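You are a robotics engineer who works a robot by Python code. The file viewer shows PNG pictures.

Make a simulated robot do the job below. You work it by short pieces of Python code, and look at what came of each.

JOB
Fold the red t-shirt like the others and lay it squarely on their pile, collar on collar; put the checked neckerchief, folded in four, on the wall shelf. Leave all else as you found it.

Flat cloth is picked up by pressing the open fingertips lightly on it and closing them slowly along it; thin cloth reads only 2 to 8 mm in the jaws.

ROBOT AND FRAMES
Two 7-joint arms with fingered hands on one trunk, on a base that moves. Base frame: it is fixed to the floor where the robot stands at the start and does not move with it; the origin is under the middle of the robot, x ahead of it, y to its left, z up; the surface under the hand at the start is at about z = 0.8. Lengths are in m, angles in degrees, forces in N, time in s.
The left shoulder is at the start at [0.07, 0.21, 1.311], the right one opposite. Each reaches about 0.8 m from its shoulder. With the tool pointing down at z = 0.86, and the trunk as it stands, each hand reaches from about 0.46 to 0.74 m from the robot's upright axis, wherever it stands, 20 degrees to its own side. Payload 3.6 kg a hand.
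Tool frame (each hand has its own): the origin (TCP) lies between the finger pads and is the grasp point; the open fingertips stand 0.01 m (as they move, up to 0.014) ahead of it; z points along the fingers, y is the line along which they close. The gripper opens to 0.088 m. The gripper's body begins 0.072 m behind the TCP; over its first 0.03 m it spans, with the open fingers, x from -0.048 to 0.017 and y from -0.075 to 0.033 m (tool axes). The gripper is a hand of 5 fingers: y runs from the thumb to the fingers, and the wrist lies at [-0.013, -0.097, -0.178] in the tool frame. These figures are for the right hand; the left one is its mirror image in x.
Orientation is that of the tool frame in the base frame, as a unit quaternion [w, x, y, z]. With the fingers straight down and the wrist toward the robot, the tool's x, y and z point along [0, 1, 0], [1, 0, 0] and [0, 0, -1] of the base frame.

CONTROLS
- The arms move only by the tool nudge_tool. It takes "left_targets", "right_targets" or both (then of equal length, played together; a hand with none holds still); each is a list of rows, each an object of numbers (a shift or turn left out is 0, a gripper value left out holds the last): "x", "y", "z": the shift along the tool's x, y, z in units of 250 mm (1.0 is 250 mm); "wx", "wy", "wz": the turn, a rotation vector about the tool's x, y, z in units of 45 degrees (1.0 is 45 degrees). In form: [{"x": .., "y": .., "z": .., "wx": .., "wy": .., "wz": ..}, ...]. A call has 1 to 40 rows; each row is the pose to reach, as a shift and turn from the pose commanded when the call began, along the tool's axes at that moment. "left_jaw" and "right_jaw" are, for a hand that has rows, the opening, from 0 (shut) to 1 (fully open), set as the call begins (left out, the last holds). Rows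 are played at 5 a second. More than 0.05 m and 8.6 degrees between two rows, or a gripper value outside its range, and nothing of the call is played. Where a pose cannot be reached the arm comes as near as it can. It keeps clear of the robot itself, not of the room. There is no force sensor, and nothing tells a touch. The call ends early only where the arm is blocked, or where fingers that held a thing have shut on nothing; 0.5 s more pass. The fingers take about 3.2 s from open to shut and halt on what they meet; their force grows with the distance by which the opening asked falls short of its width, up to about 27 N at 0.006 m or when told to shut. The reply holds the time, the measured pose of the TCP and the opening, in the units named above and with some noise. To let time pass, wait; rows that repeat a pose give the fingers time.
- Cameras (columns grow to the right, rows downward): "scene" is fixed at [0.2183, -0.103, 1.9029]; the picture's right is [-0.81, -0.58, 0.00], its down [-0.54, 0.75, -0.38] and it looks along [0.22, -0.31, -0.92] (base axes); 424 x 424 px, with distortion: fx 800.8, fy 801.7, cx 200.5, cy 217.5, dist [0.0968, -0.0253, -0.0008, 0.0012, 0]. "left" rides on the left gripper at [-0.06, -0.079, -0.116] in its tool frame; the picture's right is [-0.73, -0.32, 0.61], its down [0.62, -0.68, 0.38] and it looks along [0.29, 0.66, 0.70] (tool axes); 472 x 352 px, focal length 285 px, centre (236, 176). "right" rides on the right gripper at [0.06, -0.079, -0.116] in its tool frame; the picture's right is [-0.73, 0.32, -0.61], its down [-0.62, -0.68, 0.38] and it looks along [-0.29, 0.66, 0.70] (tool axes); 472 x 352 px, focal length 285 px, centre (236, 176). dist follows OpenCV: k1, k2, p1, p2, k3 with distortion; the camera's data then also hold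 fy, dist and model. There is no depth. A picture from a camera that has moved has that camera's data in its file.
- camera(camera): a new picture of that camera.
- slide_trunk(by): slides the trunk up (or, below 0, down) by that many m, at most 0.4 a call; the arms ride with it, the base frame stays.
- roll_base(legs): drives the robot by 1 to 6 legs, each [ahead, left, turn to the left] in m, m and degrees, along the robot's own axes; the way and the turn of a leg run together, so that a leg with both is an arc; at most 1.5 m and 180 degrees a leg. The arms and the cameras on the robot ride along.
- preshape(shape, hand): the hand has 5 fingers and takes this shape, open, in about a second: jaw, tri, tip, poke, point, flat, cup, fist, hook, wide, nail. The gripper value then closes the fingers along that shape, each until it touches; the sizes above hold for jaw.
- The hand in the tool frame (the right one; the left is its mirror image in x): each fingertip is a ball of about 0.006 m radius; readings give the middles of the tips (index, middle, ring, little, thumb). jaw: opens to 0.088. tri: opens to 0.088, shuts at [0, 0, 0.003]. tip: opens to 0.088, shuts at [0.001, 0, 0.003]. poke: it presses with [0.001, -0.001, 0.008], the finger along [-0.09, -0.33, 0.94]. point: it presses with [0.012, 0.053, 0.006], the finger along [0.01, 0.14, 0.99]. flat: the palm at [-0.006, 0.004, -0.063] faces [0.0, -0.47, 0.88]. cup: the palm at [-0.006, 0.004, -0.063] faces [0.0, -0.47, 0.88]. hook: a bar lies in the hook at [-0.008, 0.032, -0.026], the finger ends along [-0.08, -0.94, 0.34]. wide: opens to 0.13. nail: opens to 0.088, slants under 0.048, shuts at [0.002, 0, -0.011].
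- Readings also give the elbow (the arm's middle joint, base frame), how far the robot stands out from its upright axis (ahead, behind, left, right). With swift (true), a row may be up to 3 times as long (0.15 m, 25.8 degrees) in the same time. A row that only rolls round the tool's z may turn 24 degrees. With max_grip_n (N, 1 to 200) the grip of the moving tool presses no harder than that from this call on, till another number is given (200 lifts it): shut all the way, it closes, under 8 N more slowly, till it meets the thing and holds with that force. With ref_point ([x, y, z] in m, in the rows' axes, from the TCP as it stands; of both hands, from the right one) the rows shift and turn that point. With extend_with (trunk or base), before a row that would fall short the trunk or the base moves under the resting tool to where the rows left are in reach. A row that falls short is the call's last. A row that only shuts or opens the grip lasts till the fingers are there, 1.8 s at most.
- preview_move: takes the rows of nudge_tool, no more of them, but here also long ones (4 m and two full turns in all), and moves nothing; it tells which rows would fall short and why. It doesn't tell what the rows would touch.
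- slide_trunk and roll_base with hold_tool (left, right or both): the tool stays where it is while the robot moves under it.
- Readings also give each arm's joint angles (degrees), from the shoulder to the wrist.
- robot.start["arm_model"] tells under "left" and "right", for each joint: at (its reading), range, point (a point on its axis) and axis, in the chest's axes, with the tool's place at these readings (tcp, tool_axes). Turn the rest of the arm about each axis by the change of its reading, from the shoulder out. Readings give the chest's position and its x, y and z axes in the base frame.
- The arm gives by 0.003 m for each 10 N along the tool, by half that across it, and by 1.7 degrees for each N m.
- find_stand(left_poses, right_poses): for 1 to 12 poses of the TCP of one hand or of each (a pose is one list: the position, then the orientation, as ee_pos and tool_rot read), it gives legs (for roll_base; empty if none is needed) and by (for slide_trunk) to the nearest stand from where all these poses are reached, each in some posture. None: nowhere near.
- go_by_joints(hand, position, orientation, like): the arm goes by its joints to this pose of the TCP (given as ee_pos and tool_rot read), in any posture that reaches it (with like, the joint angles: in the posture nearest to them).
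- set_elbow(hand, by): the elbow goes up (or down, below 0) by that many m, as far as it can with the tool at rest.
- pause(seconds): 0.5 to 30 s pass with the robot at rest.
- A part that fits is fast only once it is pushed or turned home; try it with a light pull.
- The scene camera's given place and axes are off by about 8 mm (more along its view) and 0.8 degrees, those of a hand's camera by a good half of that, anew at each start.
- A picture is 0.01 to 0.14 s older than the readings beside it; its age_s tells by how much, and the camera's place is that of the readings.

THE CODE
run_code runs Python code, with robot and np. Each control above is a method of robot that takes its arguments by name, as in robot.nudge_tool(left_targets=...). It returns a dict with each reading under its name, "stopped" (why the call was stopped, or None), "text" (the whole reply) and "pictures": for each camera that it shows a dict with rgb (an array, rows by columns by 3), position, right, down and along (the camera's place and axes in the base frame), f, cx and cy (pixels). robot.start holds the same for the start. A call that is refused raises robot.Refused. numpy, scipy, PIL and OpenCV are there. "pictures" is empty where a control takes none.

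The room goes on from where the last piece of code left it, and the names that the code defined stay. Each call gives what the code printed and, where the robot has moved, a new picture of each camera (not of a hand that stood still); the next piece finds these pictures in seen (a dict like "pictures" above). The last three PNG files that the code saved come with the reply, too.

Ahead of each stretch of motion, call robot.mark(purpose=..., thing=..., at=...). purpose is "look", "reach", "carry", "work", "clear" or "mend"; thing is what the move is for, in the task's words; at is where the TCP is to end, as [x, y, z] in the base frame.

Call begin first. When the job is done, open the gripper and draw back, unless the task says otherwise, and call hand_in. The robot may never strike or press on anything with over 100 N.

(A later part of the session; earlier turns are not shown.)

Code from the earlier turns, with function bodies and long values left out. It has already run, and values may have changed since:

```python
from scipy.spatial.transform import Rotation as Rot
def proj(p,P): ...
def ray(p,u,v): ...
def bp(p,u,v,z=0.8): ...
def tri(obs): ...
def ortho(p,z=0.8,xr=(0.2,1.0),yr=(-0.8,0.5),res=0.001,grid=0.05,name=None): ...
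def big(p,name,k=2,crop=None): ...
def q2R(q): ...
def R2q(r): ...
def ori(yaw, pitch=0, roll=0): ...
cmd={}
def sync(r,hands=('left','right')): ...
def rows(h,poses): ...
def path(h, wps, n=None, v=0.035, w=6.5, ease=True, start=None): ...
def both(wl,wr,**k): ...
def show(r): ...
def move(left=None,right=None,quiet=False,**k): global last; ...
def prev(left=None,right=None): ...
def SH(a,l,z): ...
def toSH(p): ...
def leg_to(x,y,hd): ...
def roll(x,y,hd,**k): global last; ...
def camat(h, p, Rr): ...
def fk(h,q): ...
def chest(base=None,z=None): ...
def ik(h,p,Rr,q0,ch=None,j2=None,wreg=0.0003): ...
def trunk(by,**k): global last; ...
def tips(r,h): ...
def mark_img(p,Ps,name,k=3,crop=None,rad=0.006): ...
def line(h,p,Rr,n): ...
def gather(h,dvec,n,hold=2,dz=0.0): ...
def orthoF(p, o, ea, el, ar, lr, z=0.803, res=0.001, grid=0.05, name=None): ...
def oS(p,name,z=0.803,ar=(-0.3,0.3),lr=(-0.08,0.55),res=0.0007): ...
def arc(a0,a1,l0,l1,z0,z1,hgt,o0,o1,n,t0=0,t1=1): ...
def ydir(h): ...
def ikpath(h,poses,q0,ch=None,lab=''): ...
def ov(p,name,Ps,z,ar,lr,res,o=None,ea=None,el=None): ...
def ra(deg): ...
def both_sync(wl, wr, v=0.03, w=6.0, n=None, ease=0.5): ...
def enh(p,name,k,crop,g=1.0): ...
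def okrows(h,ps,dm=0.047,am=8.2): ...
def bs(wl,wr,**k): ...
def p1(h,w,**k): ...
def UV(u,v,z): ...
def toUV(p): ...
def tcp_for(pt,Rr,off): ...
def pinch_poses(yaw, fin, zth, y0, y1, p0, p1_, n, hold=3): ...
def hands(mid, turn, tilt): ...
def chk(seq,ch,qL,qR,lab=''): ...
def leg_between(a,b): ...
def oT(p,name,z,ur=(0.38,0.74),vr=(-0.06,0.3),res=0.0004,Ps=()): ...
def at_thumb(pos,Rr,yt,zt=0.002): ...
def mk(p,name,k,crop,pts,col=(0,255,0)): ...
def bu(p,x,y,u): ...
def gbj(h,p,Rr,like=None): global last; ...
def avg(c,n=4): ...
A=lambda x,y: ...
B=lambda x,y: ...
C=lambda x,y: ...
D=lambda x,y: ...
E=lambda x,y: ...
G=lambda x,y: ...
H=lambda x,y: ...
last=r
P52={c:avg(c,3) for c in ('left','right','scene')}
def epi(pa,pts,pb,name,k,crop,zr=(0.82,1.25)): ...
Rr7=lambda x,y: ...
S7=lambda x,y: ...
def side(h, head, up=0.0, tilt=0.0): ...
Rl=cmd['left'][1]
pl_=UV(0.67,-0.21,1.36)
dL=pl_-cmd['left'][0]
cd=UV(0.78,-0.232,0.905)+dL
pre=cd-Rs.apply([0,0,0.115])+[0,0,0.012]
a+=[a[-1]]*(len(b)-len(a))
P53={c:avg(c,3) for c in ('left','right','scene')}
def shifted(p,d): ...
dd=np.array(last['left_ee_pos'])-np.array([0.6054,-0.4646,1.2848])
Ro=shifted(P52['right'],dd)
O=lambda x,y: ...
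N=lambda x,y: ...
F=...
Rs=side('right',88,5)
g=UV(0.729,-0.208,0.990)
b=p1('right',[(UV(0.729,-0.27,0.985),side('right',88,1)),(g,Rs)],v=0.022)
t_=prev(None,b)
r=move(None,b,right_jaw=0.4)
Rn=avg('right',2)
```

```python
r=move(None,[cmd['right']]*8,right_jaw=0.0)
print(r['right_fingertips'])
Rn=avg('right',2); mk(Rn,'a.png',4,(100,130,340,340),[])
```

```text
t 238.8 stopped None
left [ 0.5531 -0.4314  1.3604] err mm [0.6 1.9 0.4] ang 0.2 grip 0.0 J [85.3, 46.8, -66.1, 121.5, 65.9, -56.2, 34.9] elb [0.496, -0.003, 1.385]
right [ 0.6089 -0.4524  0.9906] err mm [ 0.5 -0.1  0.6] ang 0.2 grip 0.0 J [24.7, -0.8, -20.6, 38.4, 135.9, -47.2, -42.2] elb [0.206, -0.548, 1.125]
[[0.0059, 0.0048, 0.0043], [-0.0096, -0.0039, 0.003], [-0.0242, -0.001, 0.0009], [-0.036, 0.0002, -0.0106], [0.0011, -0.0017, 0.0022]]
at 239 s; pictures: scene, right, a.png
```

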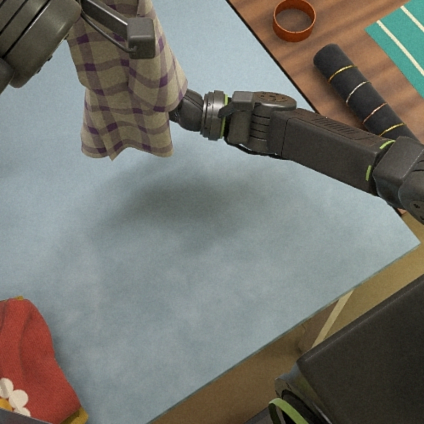

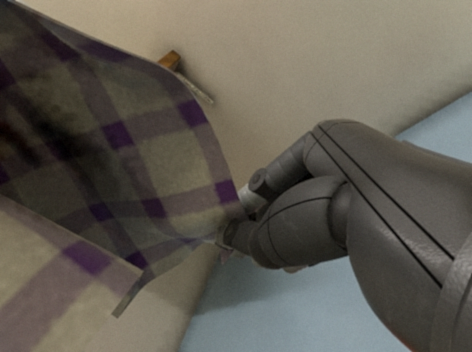

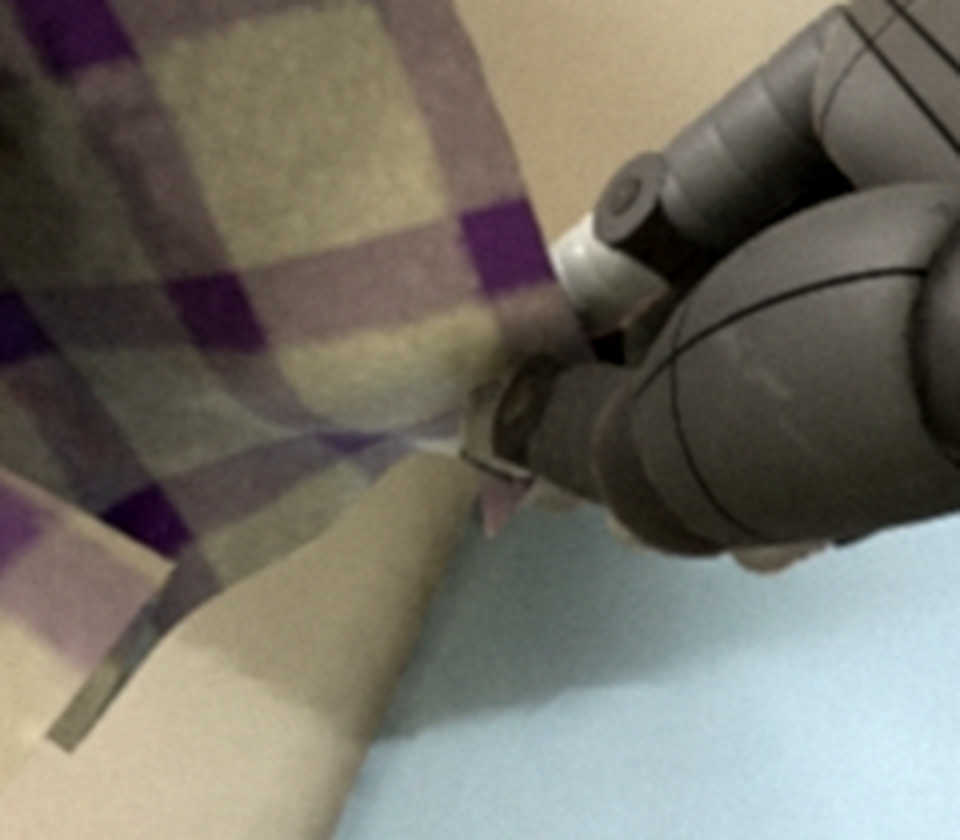

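```python
def slerp(Ra,Rb,k): return Ra*Rot.from_rotvec((Ra.inv()*Rb).as_rotvec()*k)
RR=ori(-20.7+20,38,15); RL=side('left',-85,-10)
wr=[(UV(0.72,-0.33,1.06),slerp(cmd['right'][1],RR,0.3)),(UV(0.71,-0.42,1.19),slerp(cmd['right'][1],RR,0.7)),(UV(0.70,-0.41,1.32),RR)]
wl=[(UV(0.675,-0.19,1.30),slerp(cmd['left'][1],RL,0.2)),(UV(0.68,-0.165,1.18),slerp(cmd['left'][1],RL,0.6)),(UV(0.69,-0.19,1.05),RL)]
a,b=bs(wl,wr); print(len(a),prev(a,b)[:400])
print([round(float(np.linalg.norm(x[0]-y[0])),2) for x,y in zip(a,b)])
ikpath('left',a[::3]+a[-1:],np.array(last['left_joint angles'])); ikpath('right',b[::3]+b[-1:],np.array(last['right_joint angles']))
```

```text
21 every row is in reach
left fingertips at the last pose, as now bent (base frame): [[0.581, -0.427, 1.054], [0.581, -0.425, 1.042], [0.577, -0.417, 1.027], [0.583, -0.406, 1.017], [0.571, -0.422, 1.051]]
right fingertips at the last pose, as now bent (base frame): [[0.516, -0.625, 1.322], [0.509, -0.638, 1.314], [0.509, -0.654, 1.313], [0.503, -0.668, 1.319], [0.509, -0.629, 1.318]]
[0.37, 0.36, 0.35, 0.34, 0.32, 0.31, 0.29, 0.27, 0.26, 0.25, 0.25, 0.25, 0.26, 0.27, 0.28, 0.29, 0.3, 0.32, 0.33, 0.34, 0.35]
 left [ 85.  46. -66. 121.  65. -56.  36.] 0.0 elbow(chest) [ 0.3   0.42 -0.01] u 0.47 v 0.18 z 1.38
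 left [ 81.  49. -66. 122.  64. -52.  38.] 0.0 elbow(chest) [ 0.29  0.43 -0.02] u 0.46 v 0.19 z 1.37
 left [ 74.  52. -66. 122.  62. -45.  43.] 0.0 elbow(chest) [ 0.27  0.44 -0.05] u 0.44 v 0.20 z 1.34
 left [ 60.  57. -65. 120.  60. -30.  50.] 0.0 elbow(chest) [ 0.24  0.46 -0.08] u 0.41 v 0.22 z 1.31
 left [ 45.  56. -64. 112.  62. -12.  56.] 0.0 elbow(chest) [ 0.21  0.45 -0.13] u 0.38 v 0.21 z 1.26
 left [ 42.  52. -72. 102.  64.   3.  62.] 0.0 elbow(chest) [ 0.21  0.44 -0.15] u 0.38 v 0.20 z 1.24
 left [ 41.  47. -79.  93.  63.  13.  71.] 0.0 elbow(chest) [ 0.22  0.42 -0.17] u 0.39 v 0.18 z 1.22
 left [ 41.  44. -81.  88.  63.  18.  75.] 0.0 elbow(chest) [ 0.23  0.4  -0.18] u 0.40 v 0.16 z 1.21
 right [ 23.   2. -22.  43. 135. -45. -40.] 0.0 elbow(chest) [ 0.21 -0.21 -0.27] u 0.38 v -0.45 z 1.12
 right [ 18.  11. -24.  60. 131. -37. -33.] 0.0 elbow(chest) [ 0.19 -0.26 -0.28] u 0.36 v -0.50 z 1.11
 right [ 15.  26. -28.  80. 125. -27. -25.] 0.0 elbow(chest) [ 0.17 -0.33 -0.26] u 0.34 v -0.57 z 1.13
 right [ 23.  52. -44. 100. 120.  -8. -12.] 0.0 elbow(chest) [ 0.17 -0.44 -0.18] u 0.34 v -0.68 z 1.21
 right [ 12.  47. -15. 115.  59. -32.  30.] 0.0 elbow(chest) [ 0.14 -0.43 -0.2 ] u 0.31 v -0.67 z 1.19
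 right [ 19.  47. -12. 124.  46. -45.  37.] 0.0 elbow(chest) [ 0.16 -0.43 -0.19] u 0.34 v -0.67 z 1.20
 right [ 26.  47. -14. 128.  42. -54.  39.] 0.0 elbow(chest) [ 0.19 -0.43 -0.18] u 0.36 v -0.67 z 1.21
 right [ 30.  47. -15. 130.  40. -59.  40.] 0.0 elbow(chest) [ 0.2  -0.43 -0.17] u 0.37 v -0.67 z 1.22
at 239 s; pictures: scene
```

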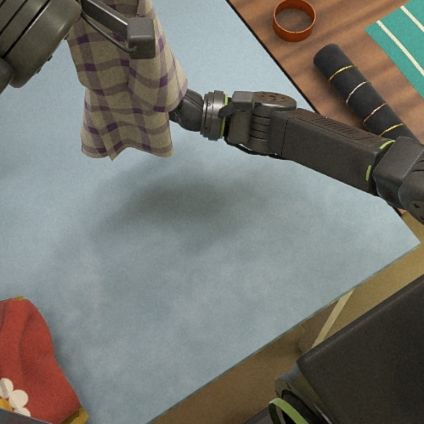

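```python
wr=[(UV(0.73,-0.34,1.06),slerp(cmd['right'][1],RR,0.3)),(UV(0.73,-0.45,1.19),slerp(cmd['right'][1],RR,0.7)),(UV(0.72,-0.44,1.32),RR)]
wl=[(UV(0.70,-0.215,1.30),slerp(cmd['left'][1],RL,0.2)),(UV(0.72,-0.205,1.18),slerp(cmd['left'][1],RL,0.6)),(UV(0.71,-0.225,1.05),RL)]
a,b=bs(wl,wr); t_=prev(a,b); print(len(a),t_[:100])
print([round(float(np.linalg.norm(x[0]-y[0])),2) for x,y in zip(a,b)])
ikpath('left',a[::3]+a[-1:],np.array(last['left_joint angles'])); ikpath('right',b[::3]+b[-1:],np.array(last['right_joint angles']))
```

```text
21 every row is in reach
left fingertips at the last pose, as now bent (base frame): [[0.587, -0.467, 1
[0.37, 0.36, 0.35, 0.34, 0.32, 0.3, 0.28, 0.27, 0.25, 0.24, 0.24, 0.24, 0.25, 0.25, 0.27, 0.28, 0.3, 0.31, 0.32, 0.33, 0.35]
 left [ 85.  46. -66. 120.  65. -56.  36.] 0.0 elbow(chest) [ 0.3   0.41 -0.01] u 0.47 v 0.17 z 1.38
 left [ 82.  45. -67. 119.  64. -53.  37.] 0.0 elbow(chest) [ 0.3   0.41 -0.02] u 0.47 v 0.17 z 1.37
 left [ 75.  46. -66. 116.  61. -46.  42.] 0.0 elbow(chest) [ 0.3   0.41 -0.05] u 0.46 v 0.17 z 1.34
 left [ 63.  47. -65. 112.  59. -33.  48.] 0.0 elbow(chest) [ 0.28  0.42 -0.09] u 0.44 v 0.18 z 1.30
 left [ 48.  46. -64. 103.  61. -17.  54.] 0.0 elbow(chest) [ 0.25  0.41 -0.15] u 0.42 v 0.17 z 1.24
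 left [ 44.  43. -71.  94.  67.  -1.  58.] 0.0 elbow(chest) [ 0.24  0.4  -0.17] u 0.41 v 0.16 z 1.22
 left [ 43.  39. -78.  87.  66.  11.  68.] 0.0 elbow(chest) [ 0.25  0.38 -0.18] u 0.41 v 0.14 z 1.21
 left [ 42.  37. -80.  83.  66.  16.  72.] 0.0 elbow(chest) [ 0.25  0.37 -0.19] u 0.42 v 0.13 z 1.20
 right [ 23.   2. -21.  43. 135. -46. -40.] 0.0 elbow(chest) [ 0.22 -0.21 -0.27] u 0.39 v -0.45 z 1.12
 right [ 19.  10. -24.  58. 131. -39. -34.] 0.0 elbow(chest) [ 0.19 -0.25 -0.28] u 0.36 v -0.49 z 1.11
 right [ 16.  24. -27.  76. 126. -30. -26.] 0.0 elbow(chest) [ 0.17 -0.32 -0.26] u 0.34 v -0.56 z 1.13
 right [ 20.  46. -34.  94. 117. -17. -13.] 0.0 elbow(chest) [ 0.17 -0.42 -0.2 ] u 0.34 v -0.66 z 1.19
 right [ 17.  52. -19. 108.  72. -26.  22.] 0.0 elbow(chest) [ 0.15 -0.45 -0.18] u 0.32 v -0.69 z 1.21
 right [ 21.  52. -14. 118.  54. -39.  33.] 0.0 elbow(chest) [ 0.16 -0.45 -0.17] u 0.34 v -0.69 z 1.22
 right [ 28.  52. -15. 122.  49. -48.  36.] 0.0 elbow(chest) [ 0.18 -0.45 -0.16] u 0.35 v -0.69 z 1.23
 right [ 31.  52. -16. 124.  47. -52.  37.] 0.0 elbow(chest) [ 0.19 -0.44 -0.15] u 0.36 v -0.69 z 1.24
at 239 s; pictures: scene
```

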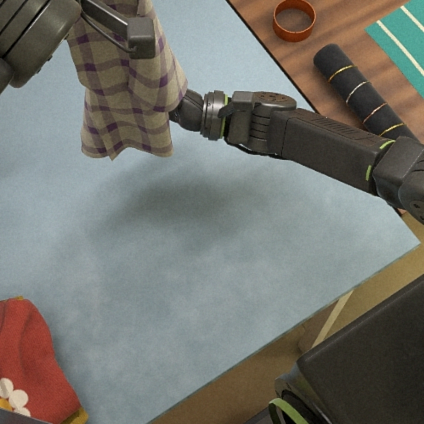

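```python
assert t_.startswith('every')
robot.mark(purpose='work',thing='checked neckerchief',at=[float(x) for x in wr[-1][0]])
r=move(a,b); print(toUV(r['left_elbow']))
P54={c:avg(c,2) for c in ('left','right','scene')}
big(P54['right'],'a.png',2); big(P54['left'],'b.png',2); big(P54['scene'],'c.png',2)
```

```text
t 243.7 stopped None
left [ 0.5835 -0.4613  1.0503] err mm [-1.1  0.1  0.3] ang 0.1 grip 0.0 J [44.5, 38.0, -84.5, 84.1, 71.2, 18.0, 68.9] elb [0.439, -0.024, 1.209]
right [ 0.5174 -0.6673  1.3209] err mm [-0.6 -1.2  0.9] ang 0.2 grip 0.0 J [40.5, 62.5, -30.2, 124.6, 44.4, -44.1, 49.2] elb [0.075, -0.797, 1.29]
[0.41914333 0.1327248  1.209     ]
at 244 s; pictures: scene, right, left, a.png, b.png, c.png
```

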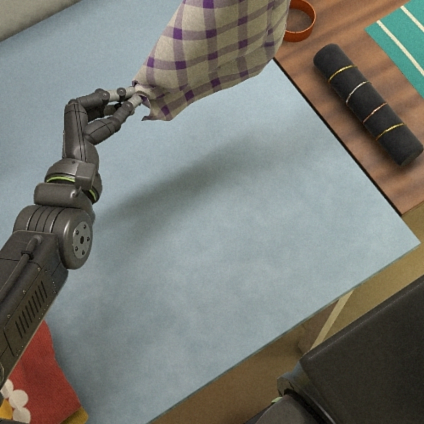

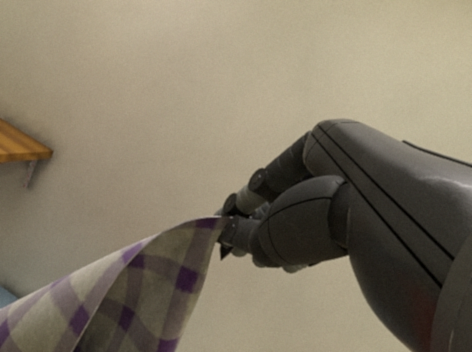

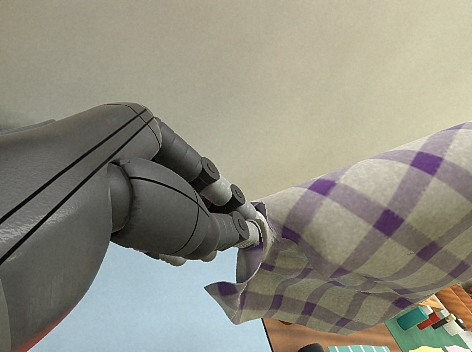

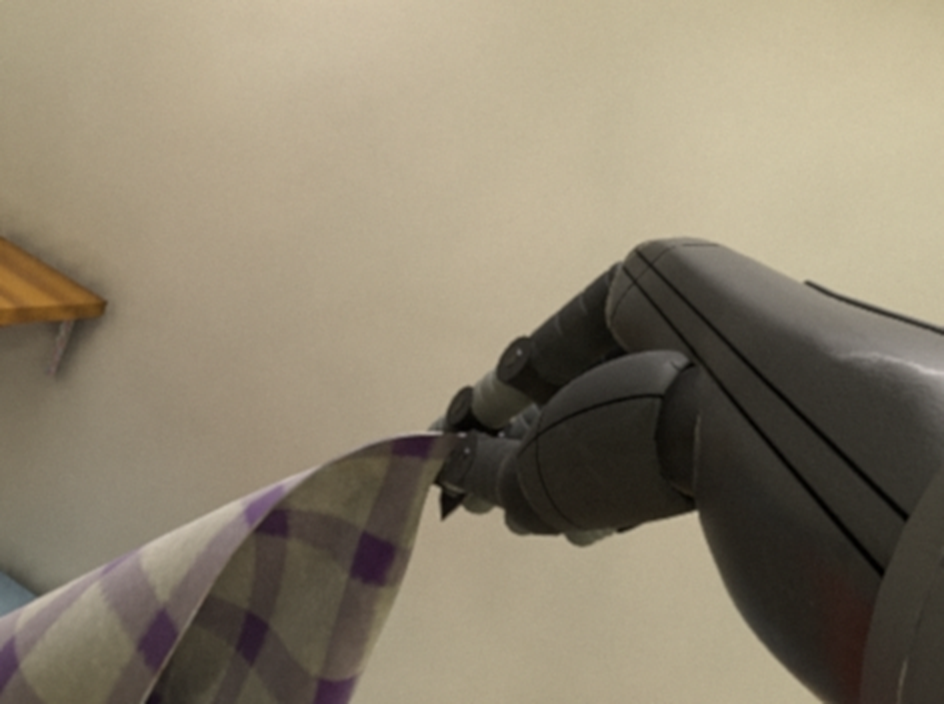

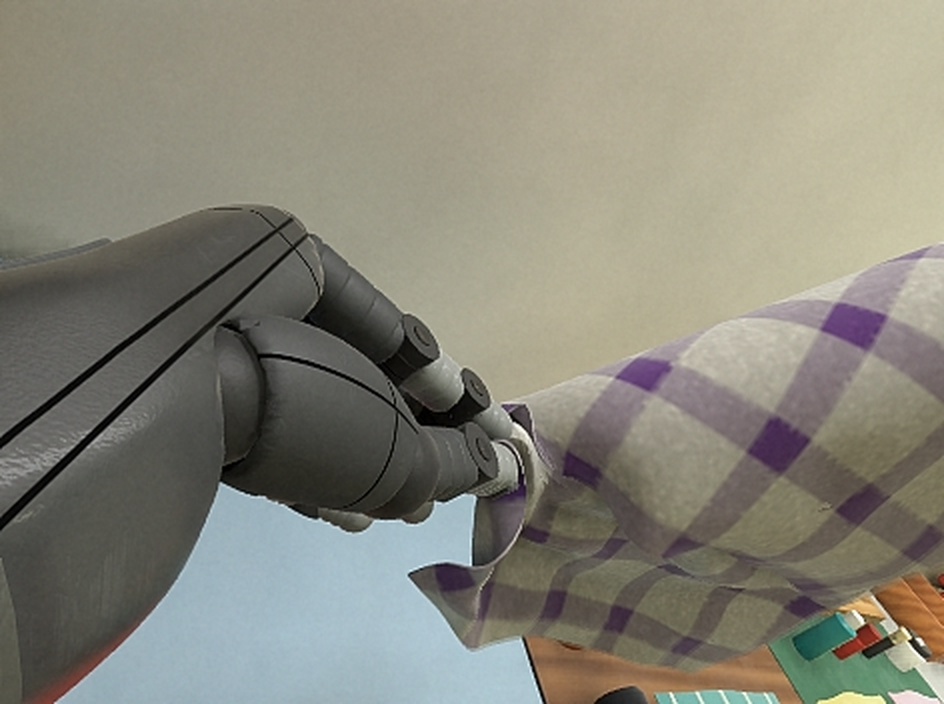

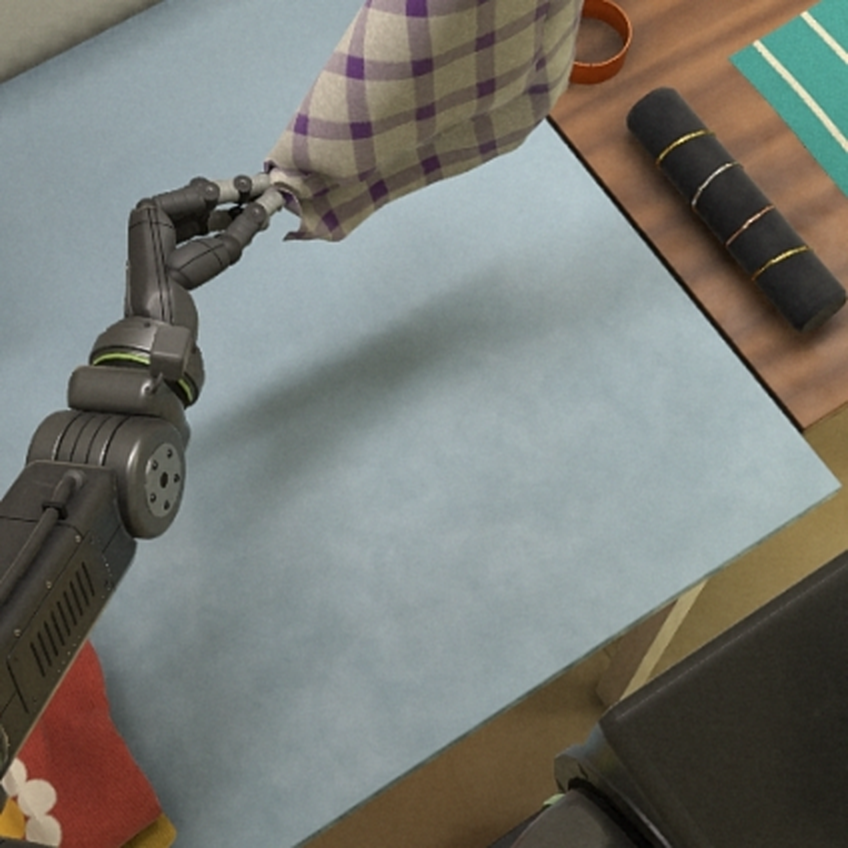

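```python
pl,Rl=cmd['left']; pr,Rr_=cmd['right']
b=p1('right',[(UV(0.69,-0.385,1.335),Rr_)],n=8); b+=[b[-1]]*5
a=[(pl,Rl)]*6+p1('left',[(UV(0.69,-0.19,1.03),side('left',-88,-8))],n=7)
t_=prev(a,b); print(t_[:100]); assert t_.startswith('every')
robot.mark(purpose='work',thing='checked neckerchief',at=[float(x) for x in a[-1][0]])
r=move(a,b,left_jaw=0.6); print(toUV(r['left_elbow']))
```

```text
every row is in reach
left fingertips at the last pose, as now bent (base frame): [[0.581, -0.427, 1
t 249.5 stopped None
left [ 0.578  -0.4212  1.03  ] err mm [-0.3  0.4  0. ] ang 0.2 grip 0.0528 J [48.5, 41.3, -95.4, 80.9, 60.6, 28.8, 84.4] elb [0.445, -0.011, 1.224]
right [ 0.5094 -0.6038  1.3355] err mm [0.  0.2 0.5] ang 0.2 grip 0.0 J [44.0, 54.5, -31.9, 133.2, 35.9, -58.1, 56.3] elb [0.113, -0.785, 1.2719]
[0.42016082 0.14700642 1.224     ]
at 250 s; pictures: scene, right, left
```

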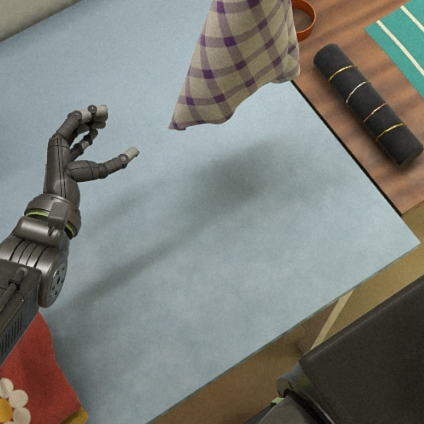

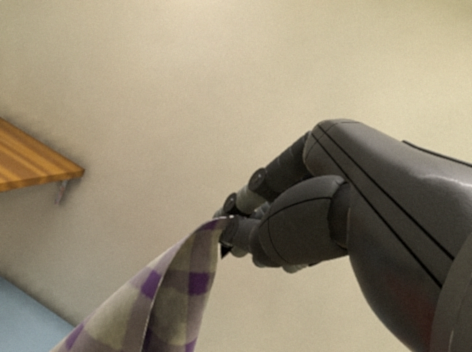

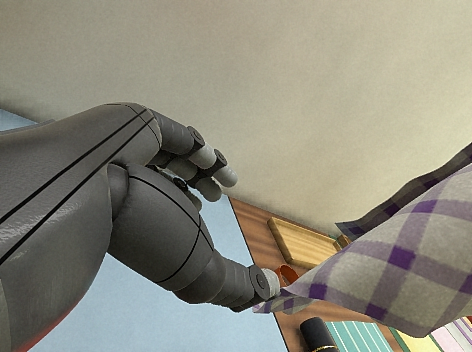

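```python
P55={c:avg(c,3) for c in ('left','right','scene')}
enh(P55['left'],'a.png',4.5,(230,120,472,352)); enh(P55['scene'],'b.png',6,(155,0,325,140)); big(P55['right'],'c.png',2)
print(toUV(P55['left']['position']))
```

```text
[ 0.60678311 -0.08575332  1.1059    ]
at 253 s; pictures: a.png, b.png, c.png
```

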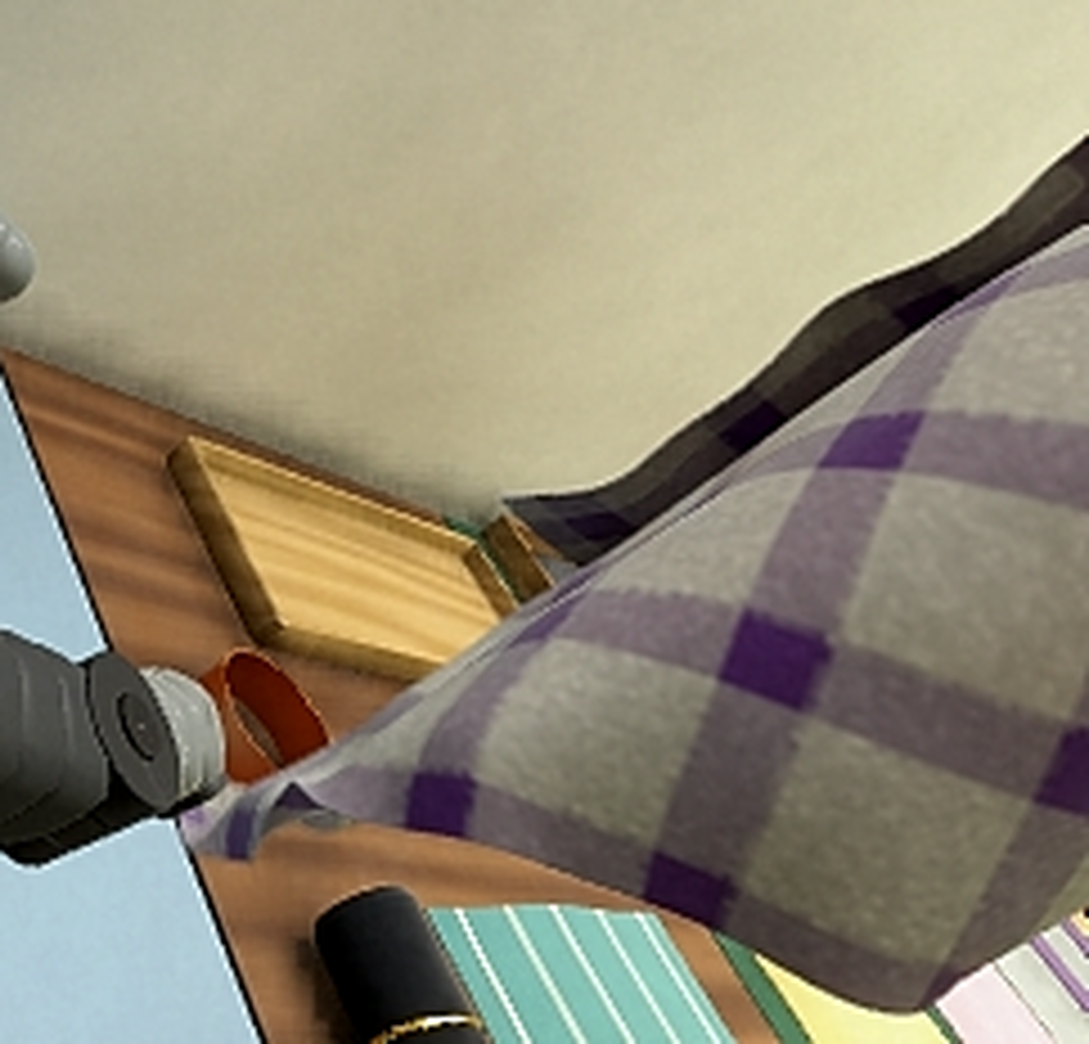

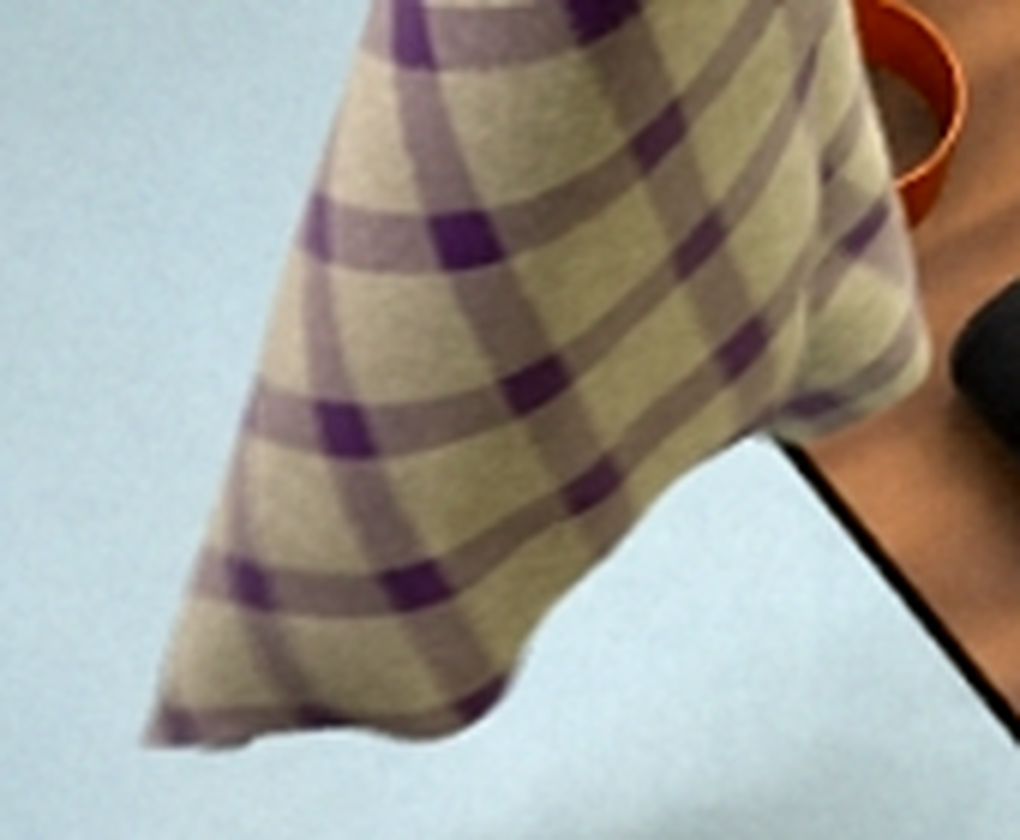

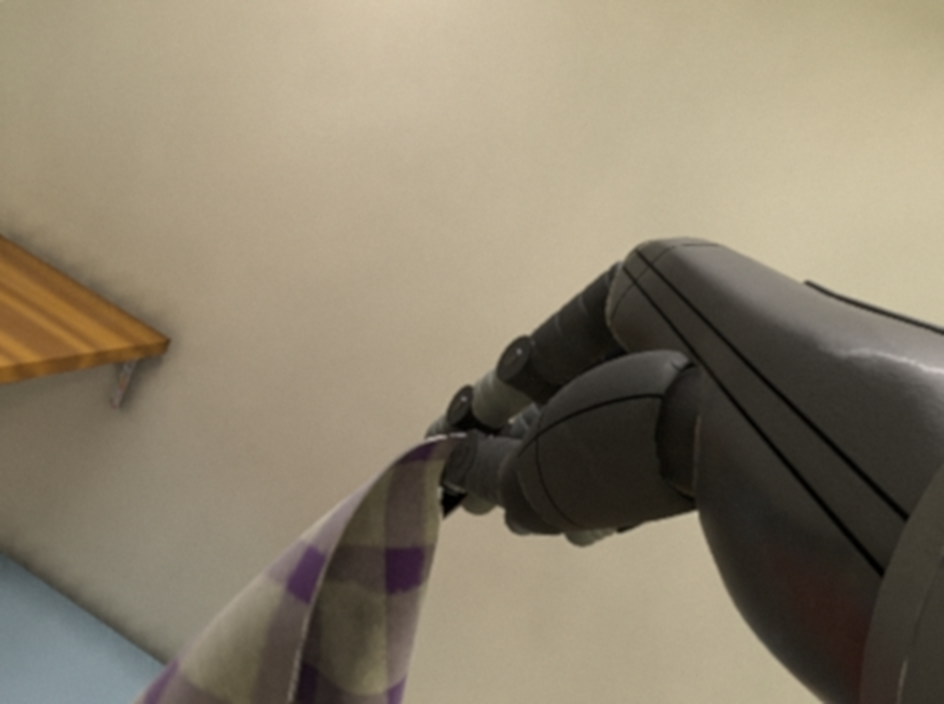

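```python
P55={c:avg(c,3) for c in ('left','right','scene')}
Lq=lambda x,y:(P55['left'],230+x/4.5-.5,120+y/4.5-.5); Sq=lambda x,y:(P55['scene'],155+x/6-.5,y/6-.5)
Lp=dict(a=(440,802),b=(690,890),c=(775,658),d=(870,440),e=(1075,770),Cb=(503,498),fold=(920,1008))
Sp=dict(s1=(170,725),s2=(325,712),s3=(480,700),r1=(248,582),r2=(415,585),r3=(592,482),r4=(742,348),r5=(865,230),q1=(345,428),q2=(535,385),q3=(700,245),p1=(468,240),p2=(660,138),p0=(315,228),o1=(412,40),o2=(603,15),z=(805,405),z2=(790,438),z3=(930,360))
for k,(x,y) in Lp.items():
    out=[]
    for k2,(x2,y2) in Sp.items():
        X,e=tri([Lq(x,y),Sq(x2,y2)])
        if e[0]<0.004: out.append((k2,toUV(X).round(3).tolist(),round(e[0],4)))
    print(k,out)
g=np.array(last['right_ee_pos'])
line_=[g-[0,0,t] for t in np.arange(0,0.5,0.05)]
mk(P55['left'],'a.png',3,(200,60,472,352),line_); mk(P55['scene'],'b.png',6,(155,0,325,140),line_); mk(P55['right'],'c.png',3,(0,150,300,352),[g-[0,0,t] for t in np.arange(0,0.2,0.02)])
```

```text
a [('s1', [0.665, -0.275, 1.017], 0.0013), ('r2', [0.685, -0.35, 0.98], 0.0015), ('r3', [0.701, -0.41, 0.951], 0.0035), ('r4', [0.722, -0.472, 0.923], 0.0008), ('r5', [0.742, -0.528, 0.897], 0.0023)]
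b [('s2', [0.643, -0.298, 1.034], 0.0002), ('z', [0.669, -0.446, 0.984], 0.0018), ('z2', [0.666, -0.438, 0.986], 0.0004), ('z3', [0.673, -0.483, 0.97], 0.0011)]
c [('r1', [0.661, -0.292, 1.065], 0.0007), ('q2', [0.679, -0.373, 1.048], 0.0024), ('q3', [0.693, -0.426, 1.037], 0.0021)]
d [('o2', [0.721, -0.419, 1.087], 0.0005)]
e [('s1', [0.63, -0.254, 1.089], 0.0017), ('r2', [0.635, -0.313, 1.082], 0.0005), ('r3', [0.639, -0.358, 1.077], 0.0021), ('r4', [0.647, -0.402, 1.073], 0.0003), ('r5', [0.654, -0.44, 1.071], 0.0031)]
Cb [('o2', [0.78, -0.463, 0.994], 0.0033)]
fold [('s3', [0.622, -0.322, 1.045], 0.0008)]
at 256 s; pictures: a.png, b.png, c.png
```

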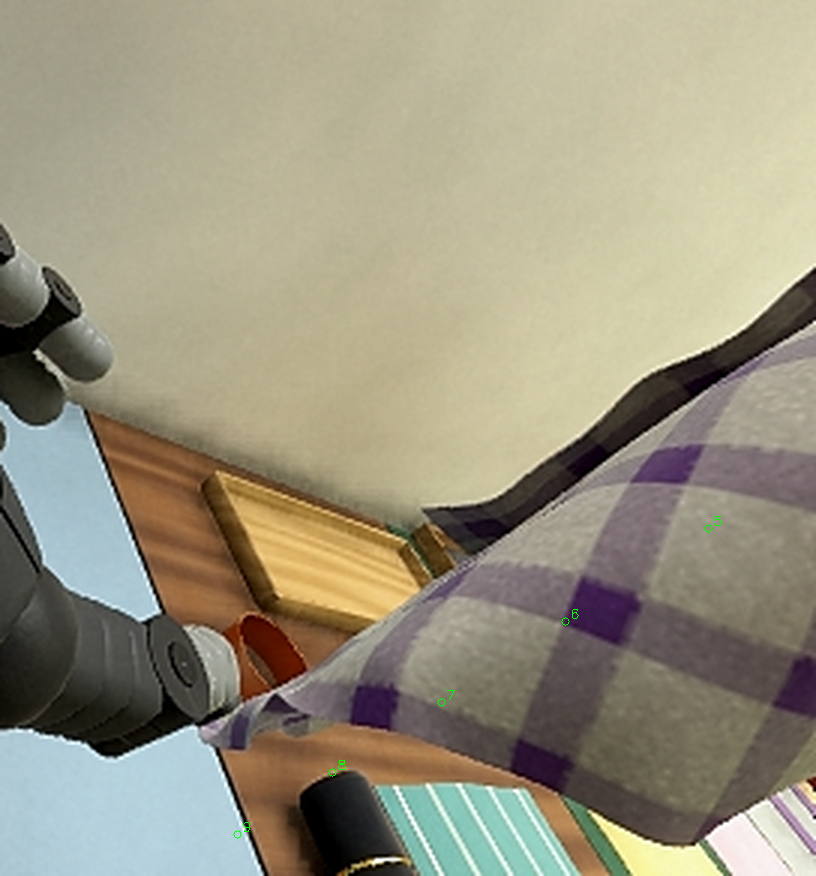

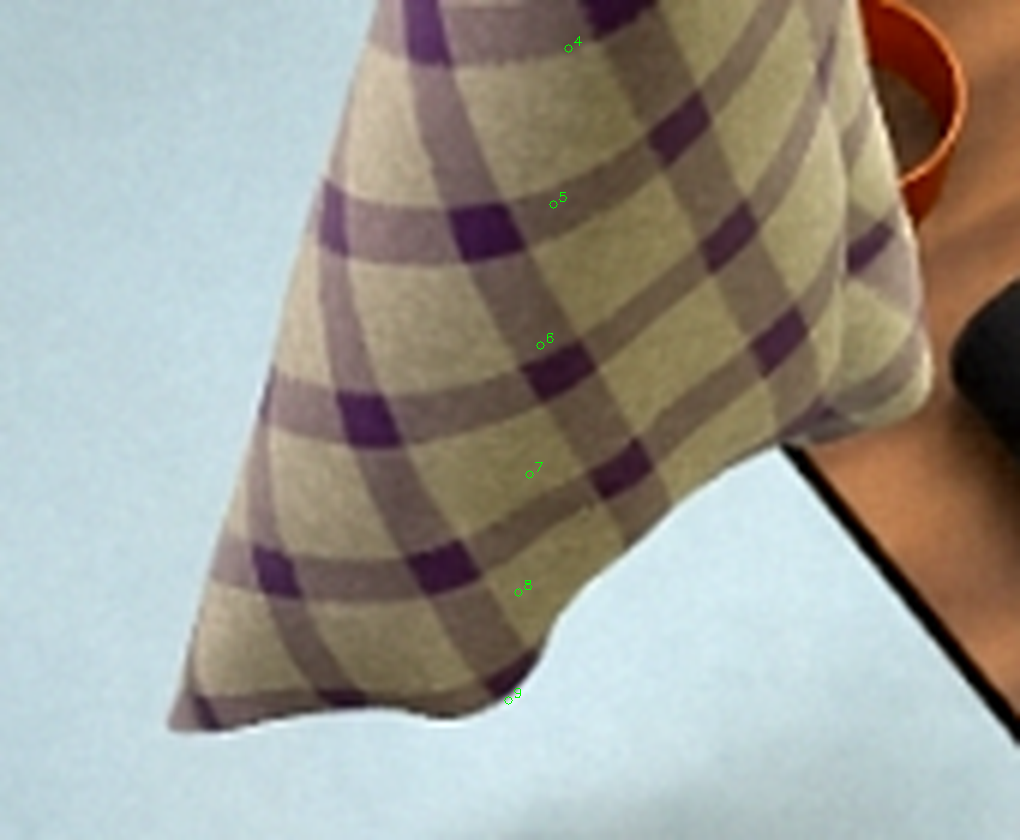

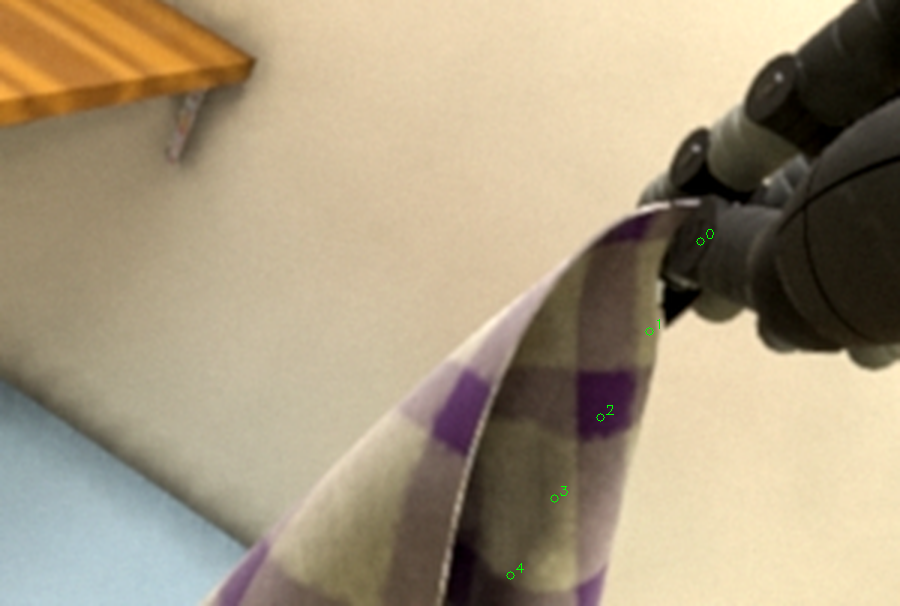

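```python
RR=ori(-20.7+72,48,0)
b=p1('right',[(UV(0.62,-0.33,1.335),RR)],n=14); t_=prev(None,b); print(len(b),t_[:100]); assert t_.startswith('every')
ikpath('right',b[::4]+b[-1:],np.array(last['right_joint angles']))
robot.mark(purpose='work',thing='checked neckerchief',at=[float(x) for x in b[-1][0]])
r=move(None,b)
```

```text
14 every row is in reach
right fingertips at the last pose, as now bent (base frame): [[0.462, -0.518, 
 right [ 43.  56. -32. 133.  38. -54.  54.] 0.0 elbow(chest) [ 0.21 -0.45 -0.12] u 0.38 v -0.70 z 1.27
 right [ 42.  62. -34. 132.  51. -36.  40.] 0.0 elbow(chest) [ 0.19 -0.47 -0.1 ] u 0.36 v -0.71 z 1.29
 right [ 36.  59. -27. 127.  88. -32.  -5.] 0.0 elbow(chest) [ 0.19 -0.46 -0.12] u 0.36 v -0.71 z 1.27
 right [ 34.  51. -21. 122. 107. -43. -30.] 0.0 elbow(chest) [ 0.2  -0.44 -0.15] u 0.37 v -0.68 z 1.24
 right [ 34.  50. -21. 122. 109. -46. -33.] 0.0 elbow(chest) [ 0.21 -0.43 -0.16] u 0.38 v -0.68 z 1.24
t 259.3 stopped None
left [ 0.578  -0.4213  1.03  ] err mm [-0.3  0.3  0. ] ang 0.2 grip 0.0528 J [48.5, 41.2, -95.4, 80.7, 60.5, 28.9, 84.5] elb [0.445, -0.011, 1.225]
right [ 0.4631 -0.5274  1.336 ] err mm [-0.2  0.5  1. ] ang 0.3 grip 0.0 J [42.2, 58.8, -34.1, 122.2, 119.3, -34.9, -39.3] elb [0.093, -0.792, 1.28]
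at 259 s; pictures: scene, right
```

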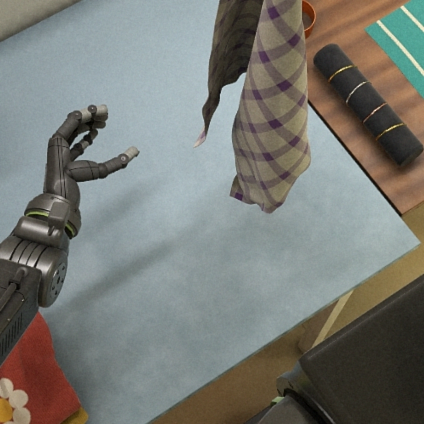

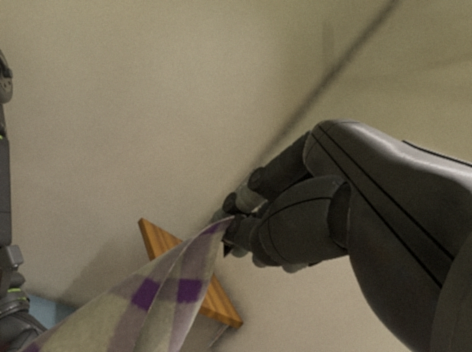

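```python
import time
time.sleep(2.5)
S1=robot.camera(camera='scene')['pictures']['scene']
P56={c:avg(c,2) for c in ('left','scene')}
enh(P56['left'],'a.png',3,(150,60,472,352)); enh(P56['scene'],'b.png',5,(170,0,330,220))
print(np.abs(S1['rgb'].astype(float)-P56['scene']['rgb'])[100:220,180:320].mean())
```

```text
2.1246825396825395
at 262 s; pictures: a.png, b.png
```

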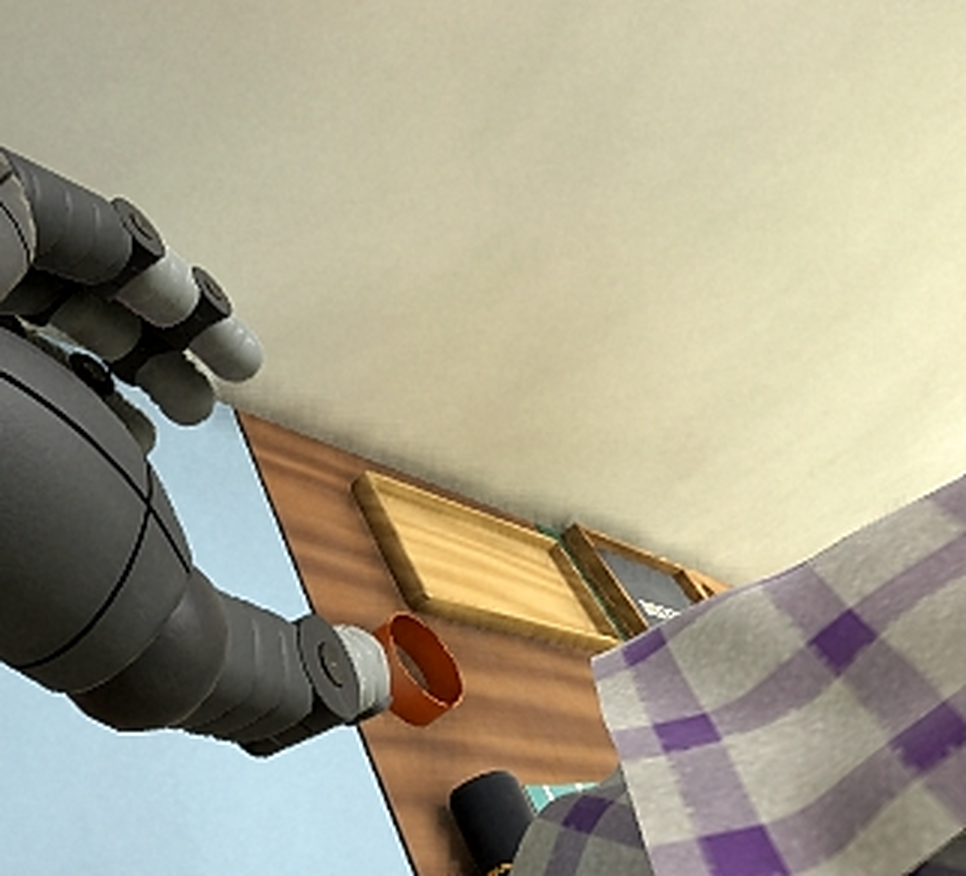

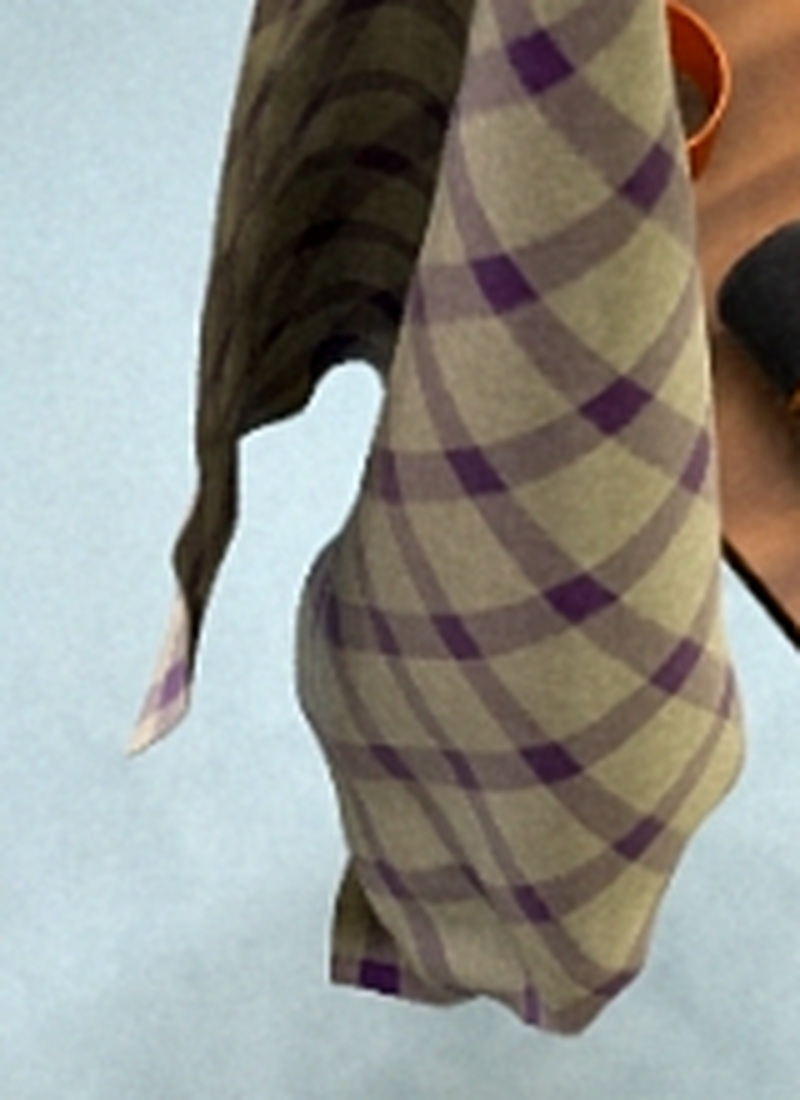

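```python
Lq=lambda x,y:(P56['left'],150+x/3-.5,60+y/3-.5); Sq=lambda x,y:(P56['scene'],170+x/5-.5,y/5-.5)
Cb,e=tri([Lq(591,659),Sq(127,757)]); print(toUV(Cb),e)
X,e=tri([Lq(645,648),Sq(174,686)]); print('sq',toUV(X),e)
# other checks of the flap: intersect the left rays with the scene silhouette curve
p=P56['left']
for nm,(x,y) in dict(tip=(591,659),sq00=(645,648),sq01=(687,732),sq02=(745,858),sq11=(843,640),sq12=(935,737),e4=(800,568),e4b=(960,480),e2=(625,785)).items():
    d=ray(p,*Lq(x,y)[1:]); out=[]
    for t in (0.17,0.19,0.21,0.23,0.25):
        X=p['position']+d*t; q=proj(P56['scene'],X); out.append((toUV(X).round(3).tolist(),((q+0.5-[170,0])*5).round(0).tolist()))
    print(nm,out)
```

```text
[ 0.63897806 -0.25784639  1.03449505] [0.022791408377728636, 0.022791408377728754]
sq [ 0.64370881 -0.2770062   1.03938984] [0.019993222887439554, 0.019993222887439634]
tip [([0.655, -0.238, 1.048], [-38.0, 648.0]), ([0.661, -0.256, 1.042], [13.0, 608.0]), ([0.666, -0.274, 1.035], [62.0, 569.0]), ([0.672, -0.292, 1.028], [111.0, 531.0]), ([0.678, -0.31, 1.021], [158.0, 494.0])]
sq00 [([0.653, -0.242, 1.057], [-22.0, 631.0]), ([0.658, -0.26, 1.051], [31.0, 589.0]), ([0.664, -0.279, 1.045], [83.0, 549.0]), ([0.669, -0.297, 1.039], [133.0, 508.0]), ([0.674, -0.315, 1.033], [183.0, 469.0])]
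sq01 [([0.639, -0.244, 1.054], [18.0, 673.0]), ([0.643, -0.263, 1.048], [75.0, 636.0]), ([0.647, -0.282, 1.042], [130.0, 599.0]), ([0.651, -0.3, 1.036], [185.0, 563.0]), ([0.655, -0.319, 1.029], [238.0, 528.0])]
sq02 [([0.621, -0.246, 1.05], [64.0, 733.0]), ([0.623, -0.265, 1.044], [126.0, 702.0]), ([0.625, -0.283, 1.037], [186.0, 671.0]), ([0.627, -0.302, 1.031], [246.0, 641.0]), ([0.628, -0.321, 1.024], [304.0, 612.0])]
sq11 [([0.64, -0.251, 1.082], [34.0, 600.0]), ([0.644, -0.27, 1.079], [94.0, 553.0]), ([0.648, -0.289, 1.076], [154.0, 507.0]), ([0.652, -0.309, 1.073], [212.0, 462.0]), ([0.656, -0.328, 1.07], [270.0, 418.0])]
sq12 [([0.624, -0.253, 1.082], [80.0, 643.0]), ([0.627, -0.273, 1.08], [146.0, 601.0]), ([0.629, -0.293, 1.077], [211.0, 560.0]), ([0.631, -0.312, 1.074], [275.0, 519.0]), ([0.633, -0.332, 1.071], [338.0, 478.0])]
e4 [([0.652, -0.248, 1.084], [-1.0, 564.0]), ([0.657, -0.267, 1.081], [55.0, 513.0]), ([0.662, -0.287, 1.079], [111.0, 464.0]), ([0.668, -0.306, 1.076], [165.0, 415.0]), ([0.673, -0.325, 1.074], [219.0, 366.0])]
e4b [([0.65, -0.25, 1.11], [4.0, 506.0]), ([0.656, -0.269, 1.111], [63.0, 448.0]), ([0.661, -0.289, 1.111], [121.0, 390.0]), ([0.666, -0.308, 1.112], [179.0, 333.0]), ([0.671, -0.327, 1.112], [236.0, 276.0])]
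e2 [([0.637, -0.24, 1.041], [11.0, 715.0]), ([0.64, -0.258, 1.034], [67.0, 682.0]), ([0.644, -0.277, 1.026], [121.0, 650.0]), ([0.647, -0.295, 1.019], [174.0, 619.0]), ([0.651, -0.313, 1.011], [226.0, 588.0])]
at 262 s; pictures: none, as the robot has not moved
```

```python
print(toUV(bp(P56['scene'],*Sq(127,757)[1:],1.024)))
Rs=side('left',-50,-5); g=UV(0.622,-0.277,1.04); pre=g-Rs.apply([0,0,0.065])
a=p1('left',[(UV(0.635,-0.195,1.04),side('left',-68,-6)),(pre,Rs)]); t_=prev(a+[(g,Rs)],None); print(len(a),t_[:100]); assert t_.startswith('every')
ikpath('left',a[::2]+a[-1:]+[(g,Rs)],np.array(last['left_joint angles']))
```

```text
[ 0.61901561 -0.26212918  1.024     ]
8 every row is in reach
left fingertips at the last pose, as now bent (base frame): [[0.515, -0.471, 1
 left [ 43.  42. -90.  85.  67.  27.  75.] 0.0 elbow(chest) [ 0.24  0.4  -0.18] u 0.40 v 0.16 z 1.21
 left [ 35.  45. -84.  96.  93.  31.  44.] 0.0 elbow(chest) [ 0.21  0.41 -0.19] u 0.37 v 0.17 z 1.20
 left [ 27.  43. -83. 105. 109.  46.  22.] 0.0 elbow(chest) [ 0.18  0.4  -0.22] u 0.35 v 0.16 z 1.18
 left [ 20.  37. -83. 108. 112.  60.  12.] 0.0 elbow(chest) [ 0.16  0.37 -0.24] u 0.33 v 0.13 z 1.15
 left [ 18.  34. -82. 109. 111.  65.   9.] 0.0 elbow(chest) [ 0.16  0.36 -0.26] u 0.32 v 0.12 z 1.14
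 left [ 22.  24. -81.  98. 115.  63.   7.] 0.0 elbow(chest) [ 0.18  0.31 -0.27] u 0.35 v 0.07 z 1.12
at 262 s; pictures: scene
```

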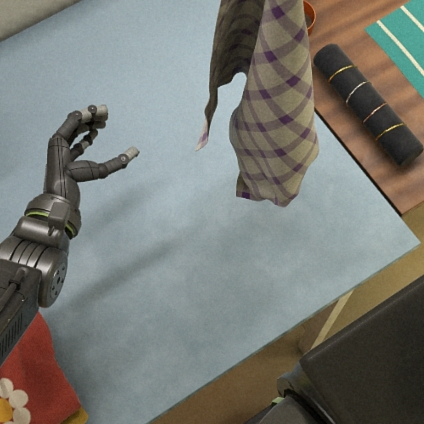

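```python
robot.mark(purpose='reach',thing='checked neckerchief',at=[float(x) for x in g])
r=move(a,None,left_jaw=0.45); print(toUV(r['left_elbow']))
P57={c:robot.camera(camera=c)['pictures'][c] for c in ('left','scene')}
enh(P57['left'],'a.png',3.5,(170,100,472,352)); enh(P57['scene'],'b.png',6,(130,70,330,220))
```

```text
t 263.8 stopped None
left [ 0.4612 -0.4177  1.0463] err mm [-1.3  0.2  0.6] ang 0.3 grip 0.0396 J [8.7, 33.1, -71.2, 109.4, 107.6, 57.2, 5.5] elb [0.306, 0.004, 1.124]
right [ 0.4627 -0.5279  1.336 ] err mm [-0.6 -0.   1. ] ang 0.3 grip 0.0 J [42.4, 58.6, -34.1, 121.9, 119.2, -35.1, -39.2] elb [0.094, -0.792, 1.28]
[0.28483197 0.11190508 1.124     ]
at 264 s; pictures: scene, left, a.png, b.png
```

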